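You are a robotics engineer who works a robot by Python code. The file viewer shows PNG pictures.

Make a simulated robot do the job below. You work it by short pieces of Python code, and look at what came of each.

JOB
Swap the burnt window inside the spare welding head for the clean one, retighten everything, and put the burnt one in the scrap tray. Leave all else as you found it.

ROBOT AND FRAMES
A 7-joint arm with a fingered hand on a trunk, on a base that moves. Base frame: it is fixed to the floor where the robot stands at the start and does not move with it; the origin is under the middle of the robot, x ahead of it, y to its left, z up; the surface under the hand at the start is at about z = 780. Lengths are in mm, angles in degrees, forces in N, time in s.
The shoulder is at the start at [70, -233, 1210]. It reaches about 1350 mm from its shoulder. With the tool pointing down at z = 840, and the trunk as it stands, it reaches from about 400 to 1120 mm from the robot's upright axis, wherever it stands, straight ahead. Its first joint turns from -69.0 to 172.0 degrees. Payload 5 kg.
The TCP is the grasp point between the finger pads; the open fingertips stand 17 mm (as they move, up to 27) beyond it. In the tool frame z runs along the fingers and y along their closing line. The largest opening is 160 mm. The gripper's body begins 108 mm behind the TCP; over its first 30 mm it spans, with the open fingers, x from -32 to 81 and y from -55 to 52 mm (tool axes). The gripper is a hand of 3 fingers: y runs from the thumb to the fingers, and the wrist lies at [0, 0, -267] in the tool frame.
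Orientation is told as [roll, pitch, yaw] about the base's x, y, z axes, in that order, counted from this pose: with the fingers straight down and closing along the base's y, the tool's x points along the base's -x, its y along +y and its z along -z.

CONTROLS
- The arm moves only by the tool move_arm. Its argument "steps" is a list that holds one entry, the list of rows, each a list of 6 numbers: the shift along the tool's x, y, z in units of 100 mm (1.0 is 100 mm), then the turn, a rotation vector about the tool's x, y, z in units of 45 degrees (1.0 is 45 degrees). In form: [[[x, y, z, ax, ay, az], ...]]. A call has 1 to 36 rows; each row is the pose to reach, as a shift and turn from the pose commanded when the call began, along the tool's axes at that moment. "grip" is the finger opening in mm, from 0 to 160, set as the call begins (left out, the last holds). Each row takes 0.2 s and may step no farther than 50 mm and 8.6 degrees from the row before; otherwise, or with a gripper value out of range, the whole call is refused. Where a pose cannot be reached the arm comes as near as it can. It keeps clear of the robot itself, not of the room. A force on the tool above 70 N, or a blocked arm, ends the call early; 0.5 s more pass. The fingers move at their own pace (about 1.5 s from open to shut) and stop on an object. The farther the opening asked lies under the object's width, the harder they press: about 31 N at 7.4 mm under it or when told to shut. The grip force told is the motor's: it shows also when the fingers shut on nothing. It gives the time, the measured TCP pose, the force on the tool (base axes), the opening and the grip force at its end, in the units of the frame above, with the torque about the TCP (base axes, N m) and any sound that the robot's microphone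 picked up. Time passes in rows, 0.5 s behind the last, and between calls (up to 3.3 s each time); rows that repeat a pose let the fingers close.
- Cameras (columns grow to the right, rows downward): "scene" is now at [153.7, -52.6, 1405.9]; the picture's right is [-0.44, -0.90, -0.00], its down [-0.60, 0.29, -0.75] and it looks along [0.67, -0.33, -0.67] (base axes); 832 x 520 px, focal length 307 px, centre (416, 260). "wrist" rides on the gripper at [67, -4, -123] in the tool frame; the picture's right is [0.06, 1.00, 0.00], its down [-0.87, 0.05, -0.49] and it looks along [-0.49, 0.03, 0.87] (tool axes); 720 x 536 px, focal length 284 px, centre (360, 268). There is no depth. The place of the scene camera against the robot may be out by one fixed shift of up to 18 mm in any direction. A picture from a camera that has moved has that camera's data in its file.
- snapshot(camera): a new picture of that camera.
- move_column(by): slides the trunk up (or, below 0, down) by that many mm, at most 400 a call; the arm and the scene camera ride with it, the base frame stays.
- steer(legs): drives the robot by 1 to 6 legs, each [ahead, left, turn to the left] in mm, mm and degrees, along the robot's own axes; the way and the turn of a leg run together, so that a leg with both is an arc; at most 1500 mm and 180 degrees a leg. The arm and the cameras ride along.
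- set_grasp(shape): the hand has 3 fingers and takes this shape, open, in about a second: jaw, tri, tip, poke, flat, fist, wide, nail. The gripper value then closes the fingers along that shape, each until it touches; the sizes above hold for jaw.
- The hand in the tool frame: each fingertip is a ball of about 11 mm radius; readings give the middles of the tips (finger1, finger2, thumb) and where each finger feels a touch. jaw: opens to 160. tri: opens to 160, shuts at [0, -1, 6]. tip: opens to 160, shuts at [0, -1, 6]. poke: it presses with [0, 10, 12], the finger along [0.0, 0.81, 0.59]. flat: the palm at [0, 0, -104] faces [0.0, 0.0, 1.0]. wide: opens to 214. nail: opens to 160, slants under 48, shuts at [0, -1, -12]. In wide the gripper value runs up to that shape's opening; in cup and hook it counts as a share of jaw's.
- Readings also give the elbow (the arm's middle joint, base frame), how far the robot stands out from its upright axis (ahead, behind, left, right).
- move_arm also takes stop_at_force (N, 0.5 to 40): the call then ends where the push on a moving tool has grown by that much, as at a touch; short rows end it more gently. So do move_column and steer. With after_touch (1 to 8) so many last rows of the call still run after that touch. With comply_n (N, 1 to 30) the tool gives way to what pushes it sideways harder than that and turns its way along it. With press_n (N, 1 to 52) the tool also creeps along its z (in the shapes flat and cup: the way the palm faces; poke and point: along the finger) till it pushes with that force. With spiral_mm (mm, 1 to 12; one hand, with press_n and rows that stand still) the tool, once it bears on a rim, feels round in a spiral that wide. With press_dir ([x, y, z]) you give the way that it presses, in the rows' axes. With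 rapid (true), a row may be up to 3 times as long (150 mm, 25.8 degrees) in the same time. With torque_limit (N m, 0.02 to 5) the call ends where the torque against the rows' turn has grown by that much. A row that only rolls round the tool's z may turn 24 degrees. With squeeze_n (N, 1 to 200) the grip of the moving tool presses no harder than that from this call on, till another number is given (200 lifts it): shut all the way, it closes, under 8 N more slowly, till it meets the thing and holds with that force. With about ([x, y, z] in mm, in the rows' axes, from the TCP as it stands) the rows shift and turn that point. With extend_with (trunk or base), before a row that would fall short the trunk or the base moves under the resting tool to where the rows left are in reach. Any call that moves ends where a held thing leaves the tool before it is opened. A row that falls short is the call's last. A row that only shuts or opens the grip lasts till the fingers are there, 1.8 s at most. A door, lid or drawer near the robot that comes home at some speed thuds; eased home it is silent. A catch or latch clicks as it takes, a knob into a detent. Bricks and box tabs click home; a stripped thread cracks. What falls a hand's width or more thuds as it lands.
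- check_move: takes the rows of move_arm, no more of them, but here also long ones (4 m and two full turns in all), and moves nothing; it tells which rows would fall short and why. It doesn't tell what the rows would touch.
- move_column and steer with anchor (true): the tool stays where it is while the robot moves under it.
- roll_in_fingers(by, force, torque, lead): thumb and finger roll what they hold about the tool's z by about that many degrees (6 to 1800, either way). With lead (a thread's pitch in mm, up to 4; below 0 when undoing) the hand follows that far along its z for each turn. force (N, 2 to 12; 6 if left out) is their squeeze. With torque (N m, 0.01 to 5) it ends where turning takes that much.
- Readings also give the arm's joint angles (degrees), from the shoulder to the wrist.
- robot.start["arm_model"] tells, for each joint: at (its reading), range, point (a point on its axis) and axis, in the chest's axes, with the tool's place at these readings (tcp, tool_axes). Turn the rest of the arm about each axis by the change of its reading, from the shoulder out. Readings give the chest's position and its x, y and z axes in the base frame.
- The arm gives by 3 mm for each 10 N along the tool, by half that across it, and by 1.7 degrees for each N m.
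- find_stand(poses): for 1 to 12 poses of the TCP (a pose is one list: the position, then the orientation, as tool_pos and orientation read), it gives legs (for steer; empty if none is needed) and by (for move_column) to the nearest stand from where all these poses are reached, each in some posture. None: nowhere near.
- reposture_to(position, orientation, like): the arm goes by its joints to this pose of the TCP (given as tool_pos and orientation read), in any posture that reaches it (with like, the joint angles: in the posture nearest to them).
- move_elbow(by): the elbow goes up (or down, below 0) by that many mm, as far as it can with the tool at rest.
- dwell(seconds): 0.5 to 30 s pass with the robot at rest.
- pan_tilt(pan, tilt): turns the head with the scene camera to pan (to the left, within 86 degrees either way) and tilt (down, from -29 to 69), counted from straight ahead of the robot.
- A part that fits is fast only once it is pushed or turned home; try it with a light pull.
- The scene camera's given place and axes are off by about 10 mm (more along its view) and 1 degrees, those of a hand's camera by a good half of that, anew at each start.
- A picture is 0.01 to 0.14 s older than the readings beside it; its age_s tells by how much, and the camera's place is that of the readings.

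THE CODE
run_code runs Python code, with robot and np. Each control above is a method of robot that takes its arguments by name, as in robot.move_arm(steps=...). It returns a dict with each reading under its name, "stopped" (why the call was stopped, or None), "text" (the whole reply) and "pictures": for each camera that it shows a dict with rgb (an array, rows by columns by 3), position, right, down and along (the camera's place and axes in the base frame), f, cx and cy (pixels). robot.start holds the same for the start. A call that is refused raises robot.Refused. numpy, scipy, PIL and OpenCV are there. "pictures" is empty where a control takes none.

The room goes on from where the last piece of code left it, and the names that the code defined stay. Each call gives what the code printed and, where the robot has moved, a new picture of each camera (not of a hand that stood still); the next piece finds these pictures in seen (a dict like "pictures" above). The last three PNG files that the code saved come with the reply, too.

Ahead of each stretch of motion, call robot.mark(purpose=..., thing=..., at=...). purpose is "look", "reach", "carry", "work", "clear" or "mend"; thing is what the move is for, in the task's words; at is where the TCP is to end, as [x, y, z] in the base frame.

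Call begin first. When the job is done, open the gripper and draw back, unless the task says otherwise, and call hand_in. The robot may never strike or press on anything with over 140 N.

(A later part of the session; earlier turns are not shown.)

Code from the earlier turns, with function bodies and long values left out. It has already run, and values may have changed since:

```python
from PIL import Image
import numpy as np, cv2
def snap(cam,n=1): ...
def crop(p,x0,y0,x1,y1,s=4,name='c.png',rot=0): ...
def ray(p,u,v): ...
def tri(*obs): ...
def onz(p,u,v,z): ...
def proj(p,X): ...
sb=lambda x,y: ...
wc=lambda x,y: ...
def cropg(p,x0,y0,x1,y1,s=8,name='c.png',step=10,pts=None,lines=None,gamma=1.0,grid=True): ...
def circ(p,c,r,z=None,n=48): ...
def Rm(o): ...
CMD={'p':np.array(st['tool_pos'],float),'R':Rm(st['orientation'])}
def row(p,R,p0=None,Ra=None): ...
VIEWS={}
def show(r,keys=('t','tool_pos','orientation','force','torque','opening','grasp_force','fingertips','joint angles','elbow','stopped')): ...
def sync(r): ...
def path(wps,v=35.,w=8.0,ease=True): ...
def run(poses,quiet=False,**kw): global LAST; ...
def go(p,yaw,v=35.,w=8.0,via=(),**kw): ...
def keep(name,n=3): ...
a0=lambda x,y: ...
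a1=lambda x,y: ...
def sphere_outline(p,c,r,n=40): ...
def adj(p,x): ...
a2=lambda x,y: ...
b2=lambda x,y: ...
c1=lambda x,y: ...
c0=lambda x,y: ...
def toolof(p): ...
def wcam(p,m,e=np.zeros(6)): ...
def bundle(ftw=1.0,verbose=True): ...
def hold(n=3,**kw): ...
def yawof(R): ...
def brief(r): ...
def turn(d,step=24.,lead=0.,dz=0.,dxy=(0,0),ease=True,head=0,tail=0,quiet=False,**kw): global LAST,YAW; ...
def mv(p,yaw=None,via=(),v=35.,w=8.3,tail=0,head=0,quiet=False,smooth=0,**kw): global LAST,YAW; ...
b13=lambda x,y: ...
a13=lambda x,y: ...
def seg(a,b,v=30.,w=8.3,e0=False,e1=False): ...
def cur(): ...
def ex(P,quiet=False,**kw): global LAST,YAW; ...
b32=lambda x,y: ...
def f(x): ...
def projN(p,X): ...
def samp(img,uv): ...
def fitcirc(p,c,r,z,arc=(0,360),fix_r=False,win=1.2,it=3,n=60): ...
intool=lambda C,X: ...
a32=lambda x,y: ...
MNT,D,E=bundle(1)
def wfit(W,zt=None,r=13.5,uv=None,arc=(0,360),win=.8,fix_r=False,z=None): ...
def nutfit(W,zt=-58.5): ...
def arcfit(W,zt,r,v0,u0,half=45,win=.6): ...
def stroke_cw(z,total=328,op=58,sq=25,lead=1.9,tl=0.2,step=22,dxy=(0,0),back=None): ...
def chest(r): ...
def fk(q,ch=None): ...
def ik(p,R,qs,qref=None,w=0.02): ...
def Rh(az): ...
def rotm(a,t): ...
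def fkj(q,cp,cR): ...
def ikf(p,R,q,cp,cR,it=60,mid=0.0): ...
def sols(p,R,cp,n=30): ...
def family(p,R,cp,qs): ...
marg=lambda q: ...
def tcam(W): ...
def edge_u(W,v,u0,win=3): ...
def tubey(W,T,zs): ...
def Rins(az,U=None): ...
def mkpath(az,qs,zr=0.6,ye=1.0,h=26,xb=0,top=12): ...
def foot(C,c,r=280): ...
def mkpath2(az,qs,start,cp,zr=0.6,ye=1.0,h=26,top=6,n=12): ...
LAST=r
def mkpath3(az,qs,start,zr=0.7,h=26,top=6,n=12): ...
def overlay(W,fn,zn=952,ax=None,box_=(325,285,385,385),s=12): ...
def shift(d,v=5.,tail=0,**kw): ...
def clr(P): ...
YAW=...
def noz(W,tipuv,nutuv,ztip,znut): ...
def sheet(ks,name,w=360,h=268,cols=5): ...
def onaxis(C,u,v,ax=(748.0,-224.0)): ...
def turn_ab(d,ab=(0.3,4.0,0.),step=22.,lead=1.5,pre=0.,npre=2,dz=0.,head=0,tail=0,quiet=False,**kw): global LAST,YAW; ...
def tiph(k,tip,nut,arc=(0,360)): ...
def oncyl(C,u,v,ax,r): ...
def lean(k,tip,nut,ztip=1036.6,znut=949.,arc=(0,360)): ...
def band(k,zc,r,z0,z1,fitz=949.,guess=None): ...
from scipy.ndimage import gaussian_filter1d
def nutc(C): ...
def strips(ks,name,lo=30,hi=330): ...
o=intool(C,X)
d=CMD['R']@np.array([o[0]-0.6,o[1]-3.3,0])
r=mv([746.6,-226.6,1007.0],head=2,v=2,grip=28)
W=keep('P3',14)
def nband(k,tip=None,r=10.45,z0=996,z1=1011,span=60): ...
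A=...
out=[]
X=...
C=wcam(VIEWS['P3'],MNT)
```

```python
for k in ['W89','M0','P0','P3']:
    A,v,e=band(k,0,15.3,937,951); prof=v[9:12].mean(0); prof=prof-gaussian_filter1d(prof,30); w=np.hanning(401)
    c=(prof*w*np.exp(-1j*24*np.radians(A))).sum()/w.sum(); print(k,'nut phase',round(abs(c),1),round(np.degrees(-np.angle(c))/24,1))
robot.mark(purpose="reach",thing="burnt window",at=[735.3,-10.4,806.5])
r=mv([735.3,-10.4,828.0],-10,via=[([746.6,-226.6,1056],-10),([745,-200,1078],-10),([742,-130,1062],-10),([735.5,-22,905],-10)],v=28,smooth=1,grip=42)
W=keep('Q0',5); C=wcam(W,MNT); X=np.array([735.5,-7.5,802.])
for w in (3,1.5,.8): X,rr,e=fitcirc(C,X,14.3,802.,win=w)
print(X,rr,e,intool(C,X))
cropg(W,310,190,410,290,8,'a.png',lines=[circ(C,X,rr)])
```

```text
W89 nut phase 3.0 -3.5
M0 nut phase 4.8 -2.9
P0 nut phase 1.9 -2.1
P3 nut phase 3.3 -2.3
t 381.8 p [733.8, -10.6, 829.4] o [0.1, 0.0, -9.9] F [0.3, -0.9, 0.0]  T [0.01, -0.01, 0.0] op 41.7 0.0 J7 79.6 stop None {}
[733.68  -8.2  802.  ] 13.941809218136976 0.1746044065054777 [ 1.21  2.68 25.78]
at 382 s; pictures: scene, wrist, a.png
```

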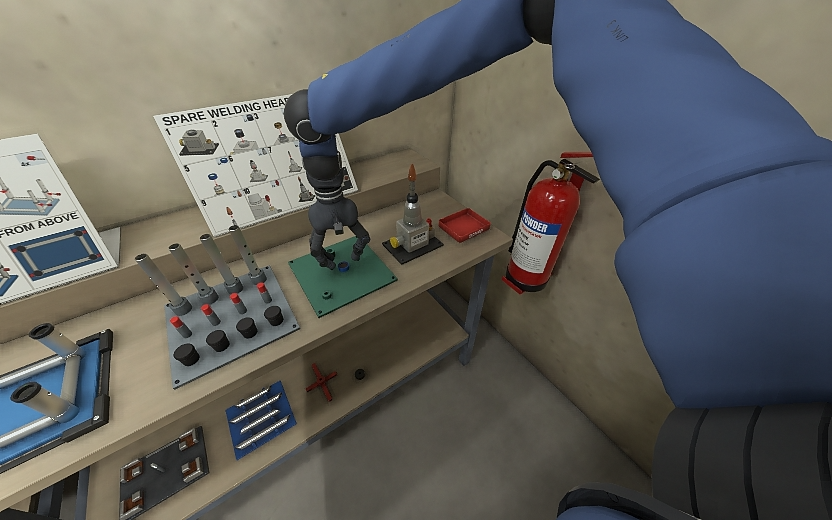

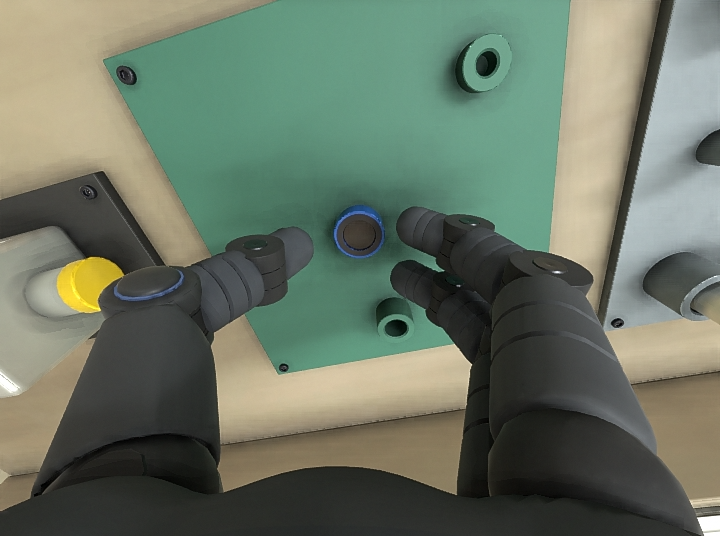

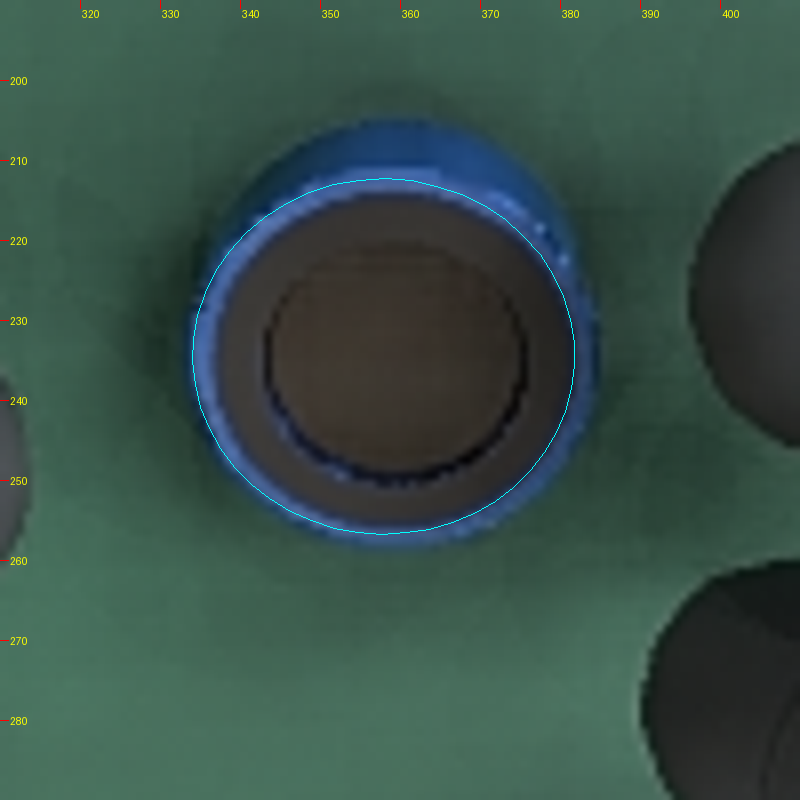

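```python
p=CMD['p']+CMD['R']@np.array([0.9,0.4,0]); 
robot.mark(purpose="reach",thing="burnt window",at=[float(p[0]),float(p[1]),806.0])
r=mv([p[0],p[1],805.8],v=5,stop_at_force=2.5)
r=hold(2,grip=0,squeeze_n=12,quiet=True); brief(r); print(r['fingertips'],r.get('touch'))
W=keep('Q1',3)
cropg(W,300,190,420,300,6,'a.png')
```

```text
t 383.3 p [733.2, -10.3, 806.6] o [0.2, 0.0, -9.9] F [-0.1, 0.2, -0.7]  T [-0.01, 0.01, -0.02] op 41.7 0.0 J7 79.5 stop None {}
t 384.6 p [733.0, -10.4, 806.6] o [0.1, 0.0, -9.9] F [0.2, -0.3, 0.7] [-0.1, 0.08, 0.46] T [0.01, -0.01, -0.01] op 20.6 11.7 J7 79.5 stop None {}
[[15.1, 19.3, 5.8], [-14.8, 21.2, 5.7], [-0.6, -22.7, 5.0]] [[9.9, 13.5, 6.4], [-11.1, 12.7, 5.9], [0.2, -13.4, 6.1]]
at 385 s; pictures: scene, wrist, a.png
```

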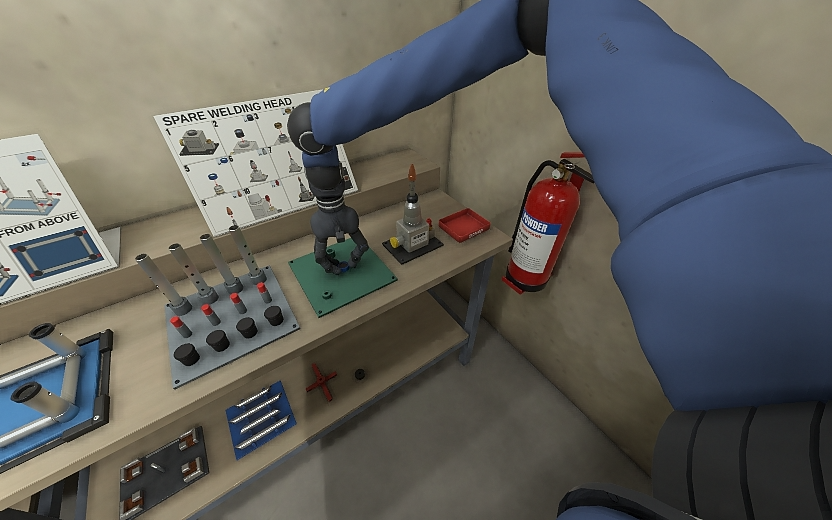

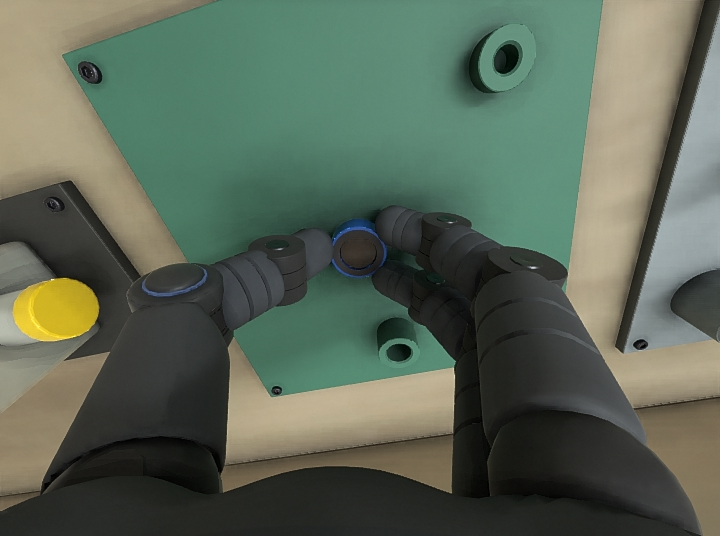

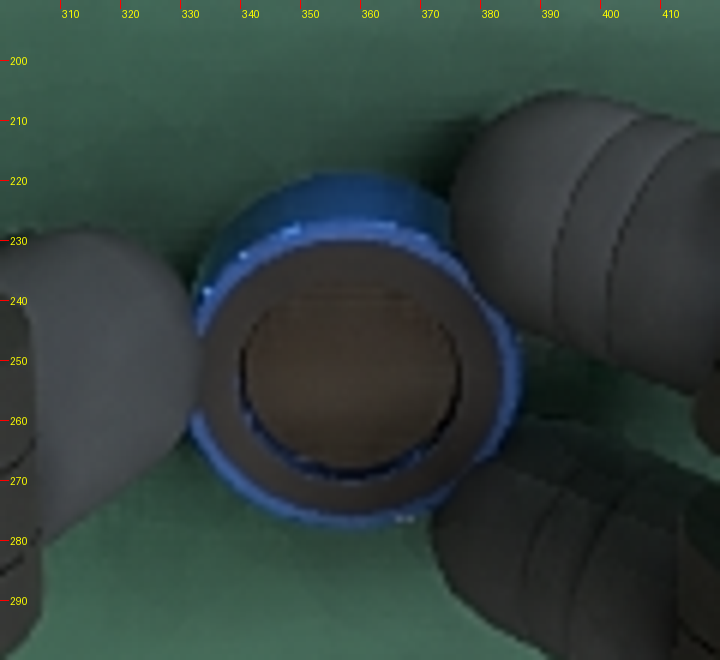

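```python
print(LAST['elbow'])
robot.mark(purpose="carry",thing="burnt window",at=[751.0,-408.0,802.0])
r=mv([751,-408,826],2,via=[([733,-10.5,835],-10),([690,-50,872],-9),([635,-130,885],-6),([628,-230,888],-3),([640,-330,885],0),([705,-395,875],2),([750,-408,855],2)],v=27,smooth=1)
print(r['elbow'],r.get('touch'))
W=keep('Q2',3)
```

```text
[502.4, -325.0, 1351.7]
t 390.2 p [751.3, -409.9, 826.5] o [0.2, 0.2, 2.1] F [-0.3, 0.1, -0.4]  T [0.0, 0.03, -0.02] op 21.3 12.4 J7 28.3 stop None {}
[354.4, -519.9, 1325.3] [[9.3, 13.6, 6.2], [-10.7, 13.1, 6.4], [-0.7, -12.3, 4.7]]
at 390 s; pictures: scene, wrist
```

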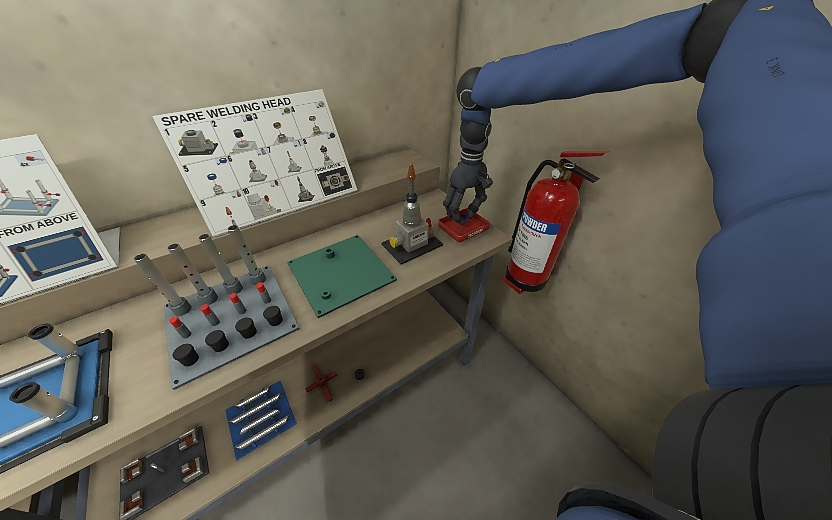

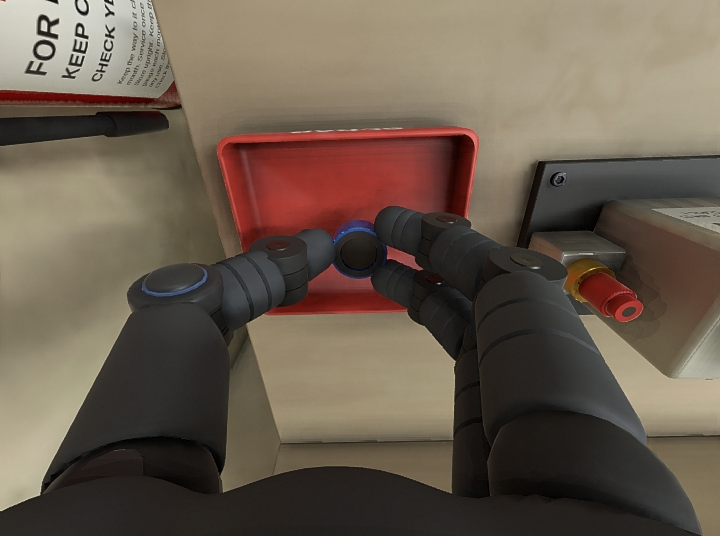

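```python
C=wcam(VIEWS['Q2'],MNT)
for z in (800,805):
    print([intool(C,onz(C,*uv,z)).round(0) for uv in [(224,146),(473,135),(243,240),(455,215)]])
C2=wcam(VIEWS['P3'],MNT)
for z in (795,800,805,810):
    print(z,onz(C,221,144,z).round(0),onz(C2,132,166,z).round(0))
robot.mark(purpose="carry",thing="burnt window",at=[751.0,-408.0,802.0])
r=mv([751,-408,798.0],v=4,stop_at_force=2.0)
W=keep('Q3',3)
```

```text
[array([ 46., -67.,  26.]), array([57., 57., 26.]), array([ -5., -65.,  26.]), array([16., 57., 26.])]
[array([ 47., -65.,  21.]), array([58., 55., 21.]), array([ -3., -63.,  21.]), array([18., 55., 21.])]
795 [ 709. -481.  795.] [ 710. -481.  795.]
800 [ 708. -479.  800.] [ 709. -477.  800.]
805 [ 707. -477.  805.] [ 709. -473.  805.]
810 [ 707. -474.  810.] [ 709. -469.  810.]
t 392.4 p [753.3, -409.2, 801.8] o [0.1, 0.2, 2.1] F [-0.7, 0.3, 1.2]  T [0.01, -0.02, 0.02] op 21.7 12.3 J7 27.9 stop stopped in row 8: the force on the tool changed by as much as was asked; the commanded pose now lies on the row's line, as far along as the tool got {}
at 392 s; pictures: scene, wrist
```

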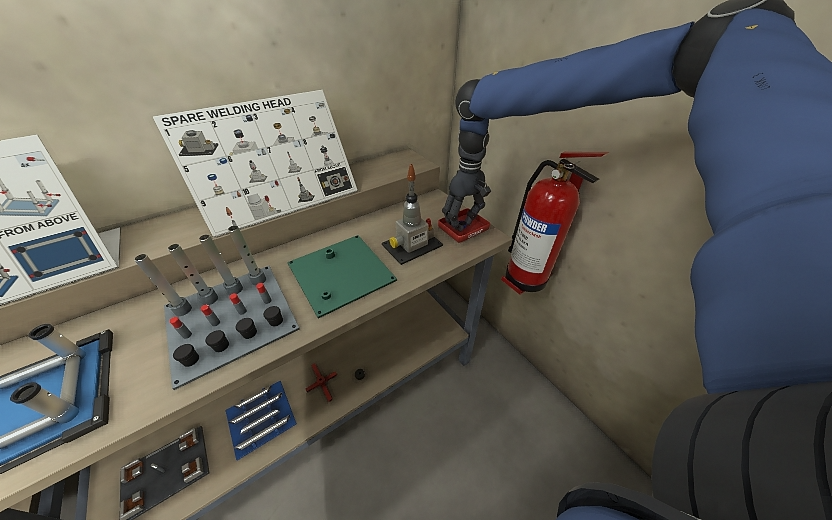

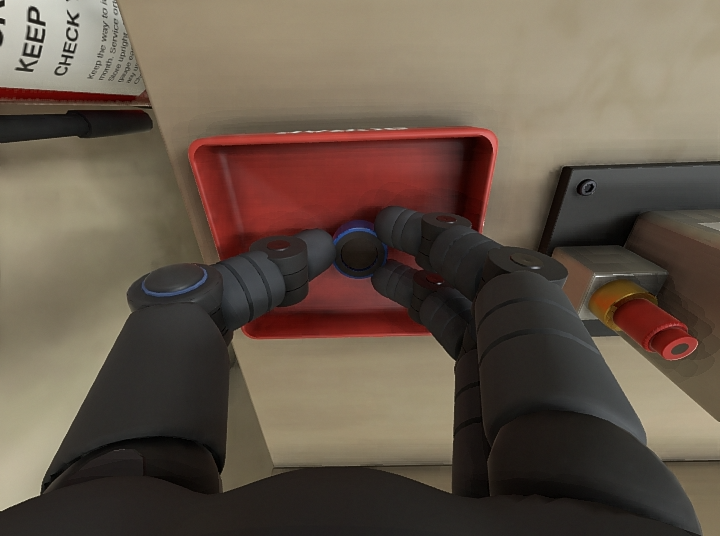

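```python
robot.mark(purpose="clear",thing="burnt window",at=[620.0,-340.0,1010.0])
r=mv([751,-408,850.0],head=3,v=14,grip=32)
W=keep('Q4',3)
r=mv([620,-340,1010.0],2,via=[([742,-405,900],2)],v=28,smooth=1,grip=90)
W=keep('Q5',6); S=snap('scene',6)
cropg(S,270,150,510,330,6,'a.png',grid=False)
Image.fromarray(W['rgb']).resize((1440,1072),Image.BICUBIC).save('b.png')
```

```text
t 395.3 p [753.9, -409.2, 850.5] o [0.2, 0.2, 2.1] F [0.1, -0.7, 0.2]  T [0.01, -0.02, -0.01] op 32.5 0.0 J7 27.2 stop None {}
t 397.7 p [622.2, -341.8, 1008.7] o [0.1, 0.1, 2.1] F [-1.0, 0.5, 0.0]  T [0.04, 0.0, 0.01] op 89.8 0.0 J7 40.1 stop None {}
at 398 s; pictures: scene, wrist, a.png, b.png
```

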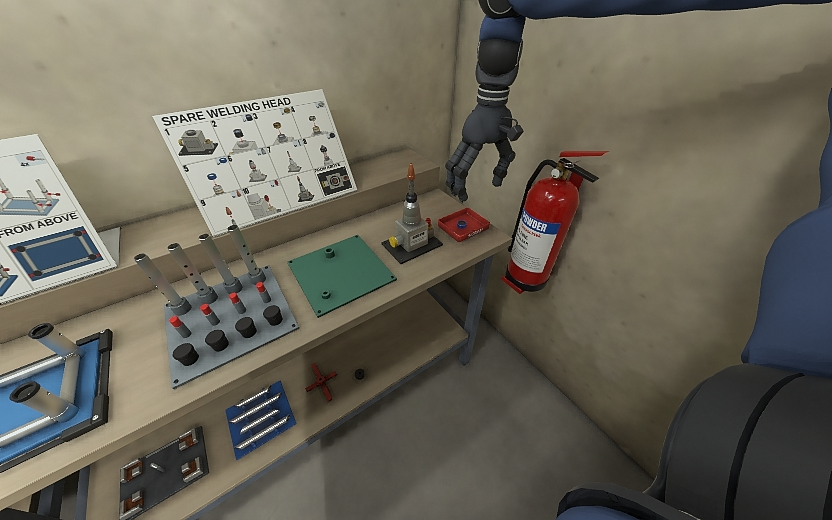

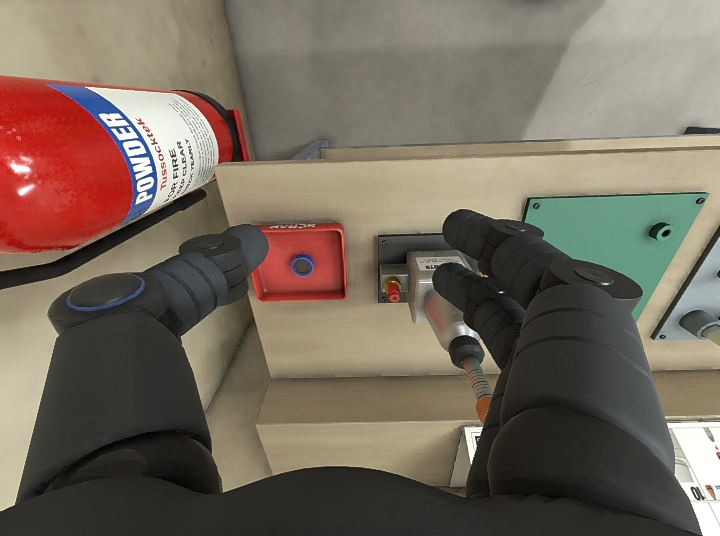

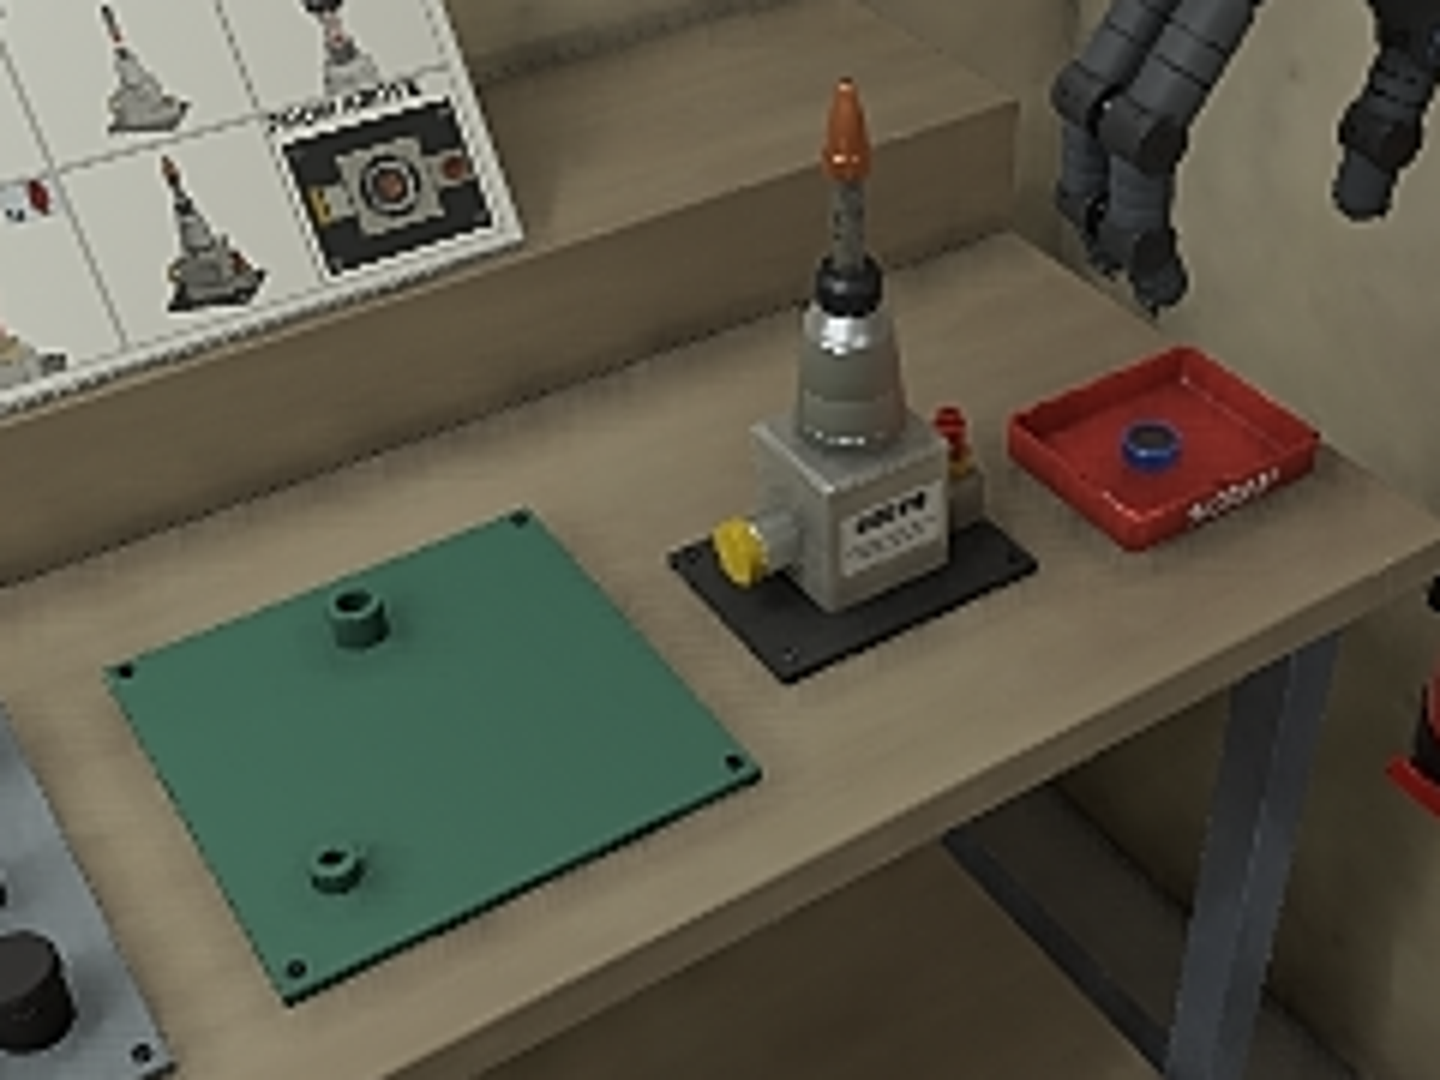

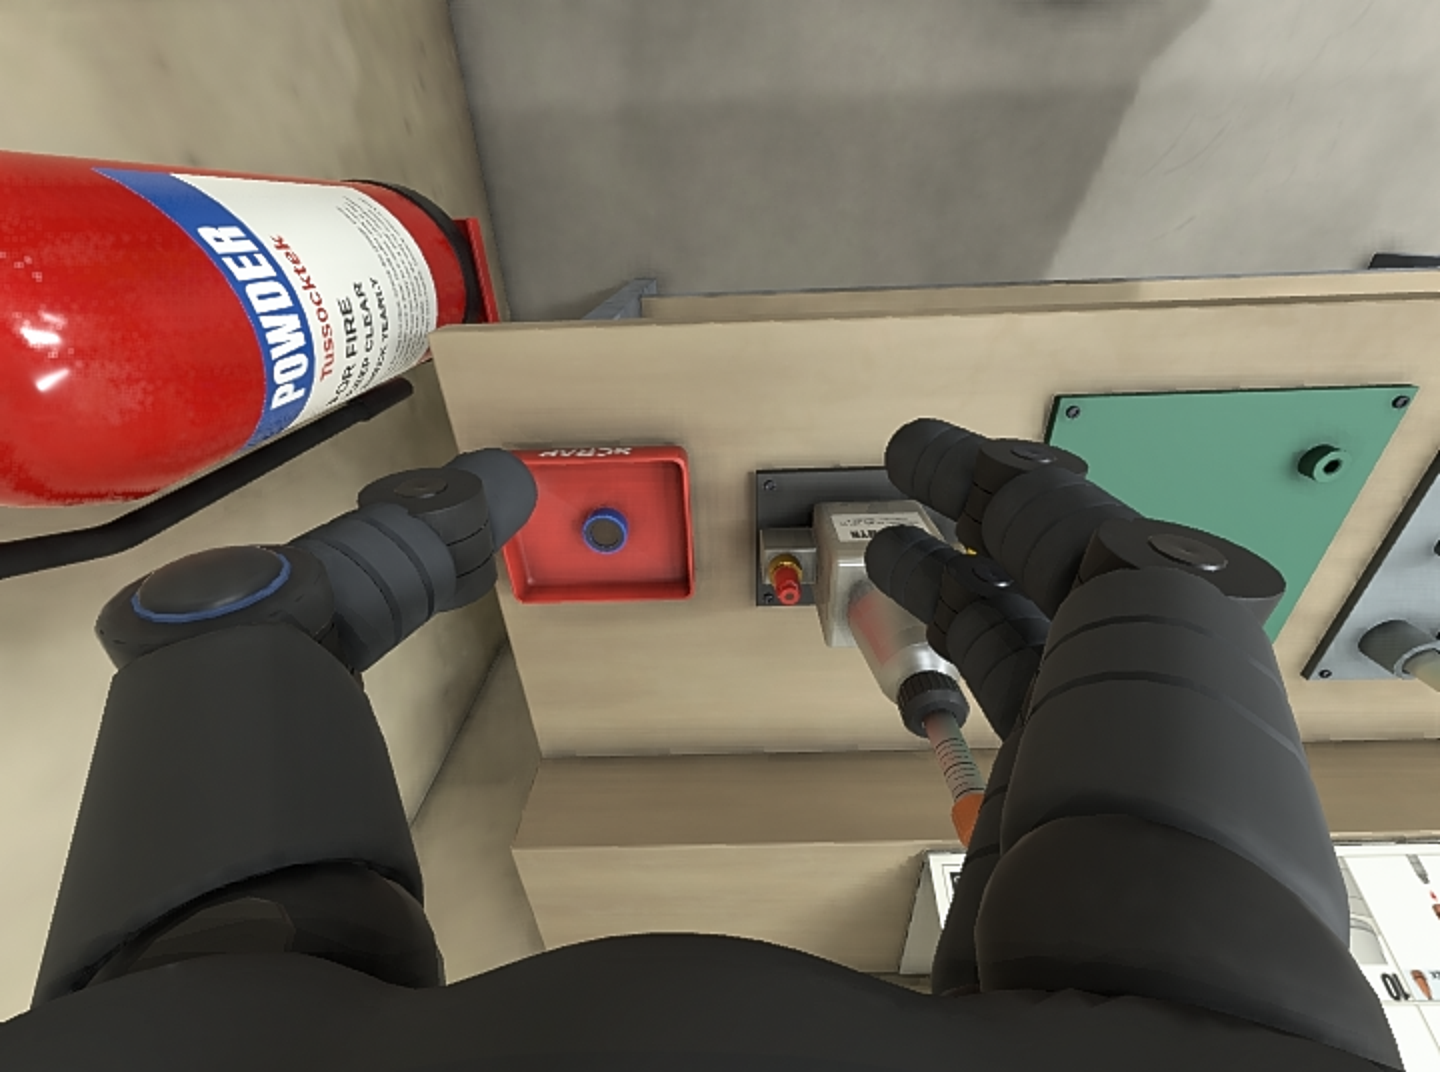

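Request:
hand_in()

```text
Handed in.
```

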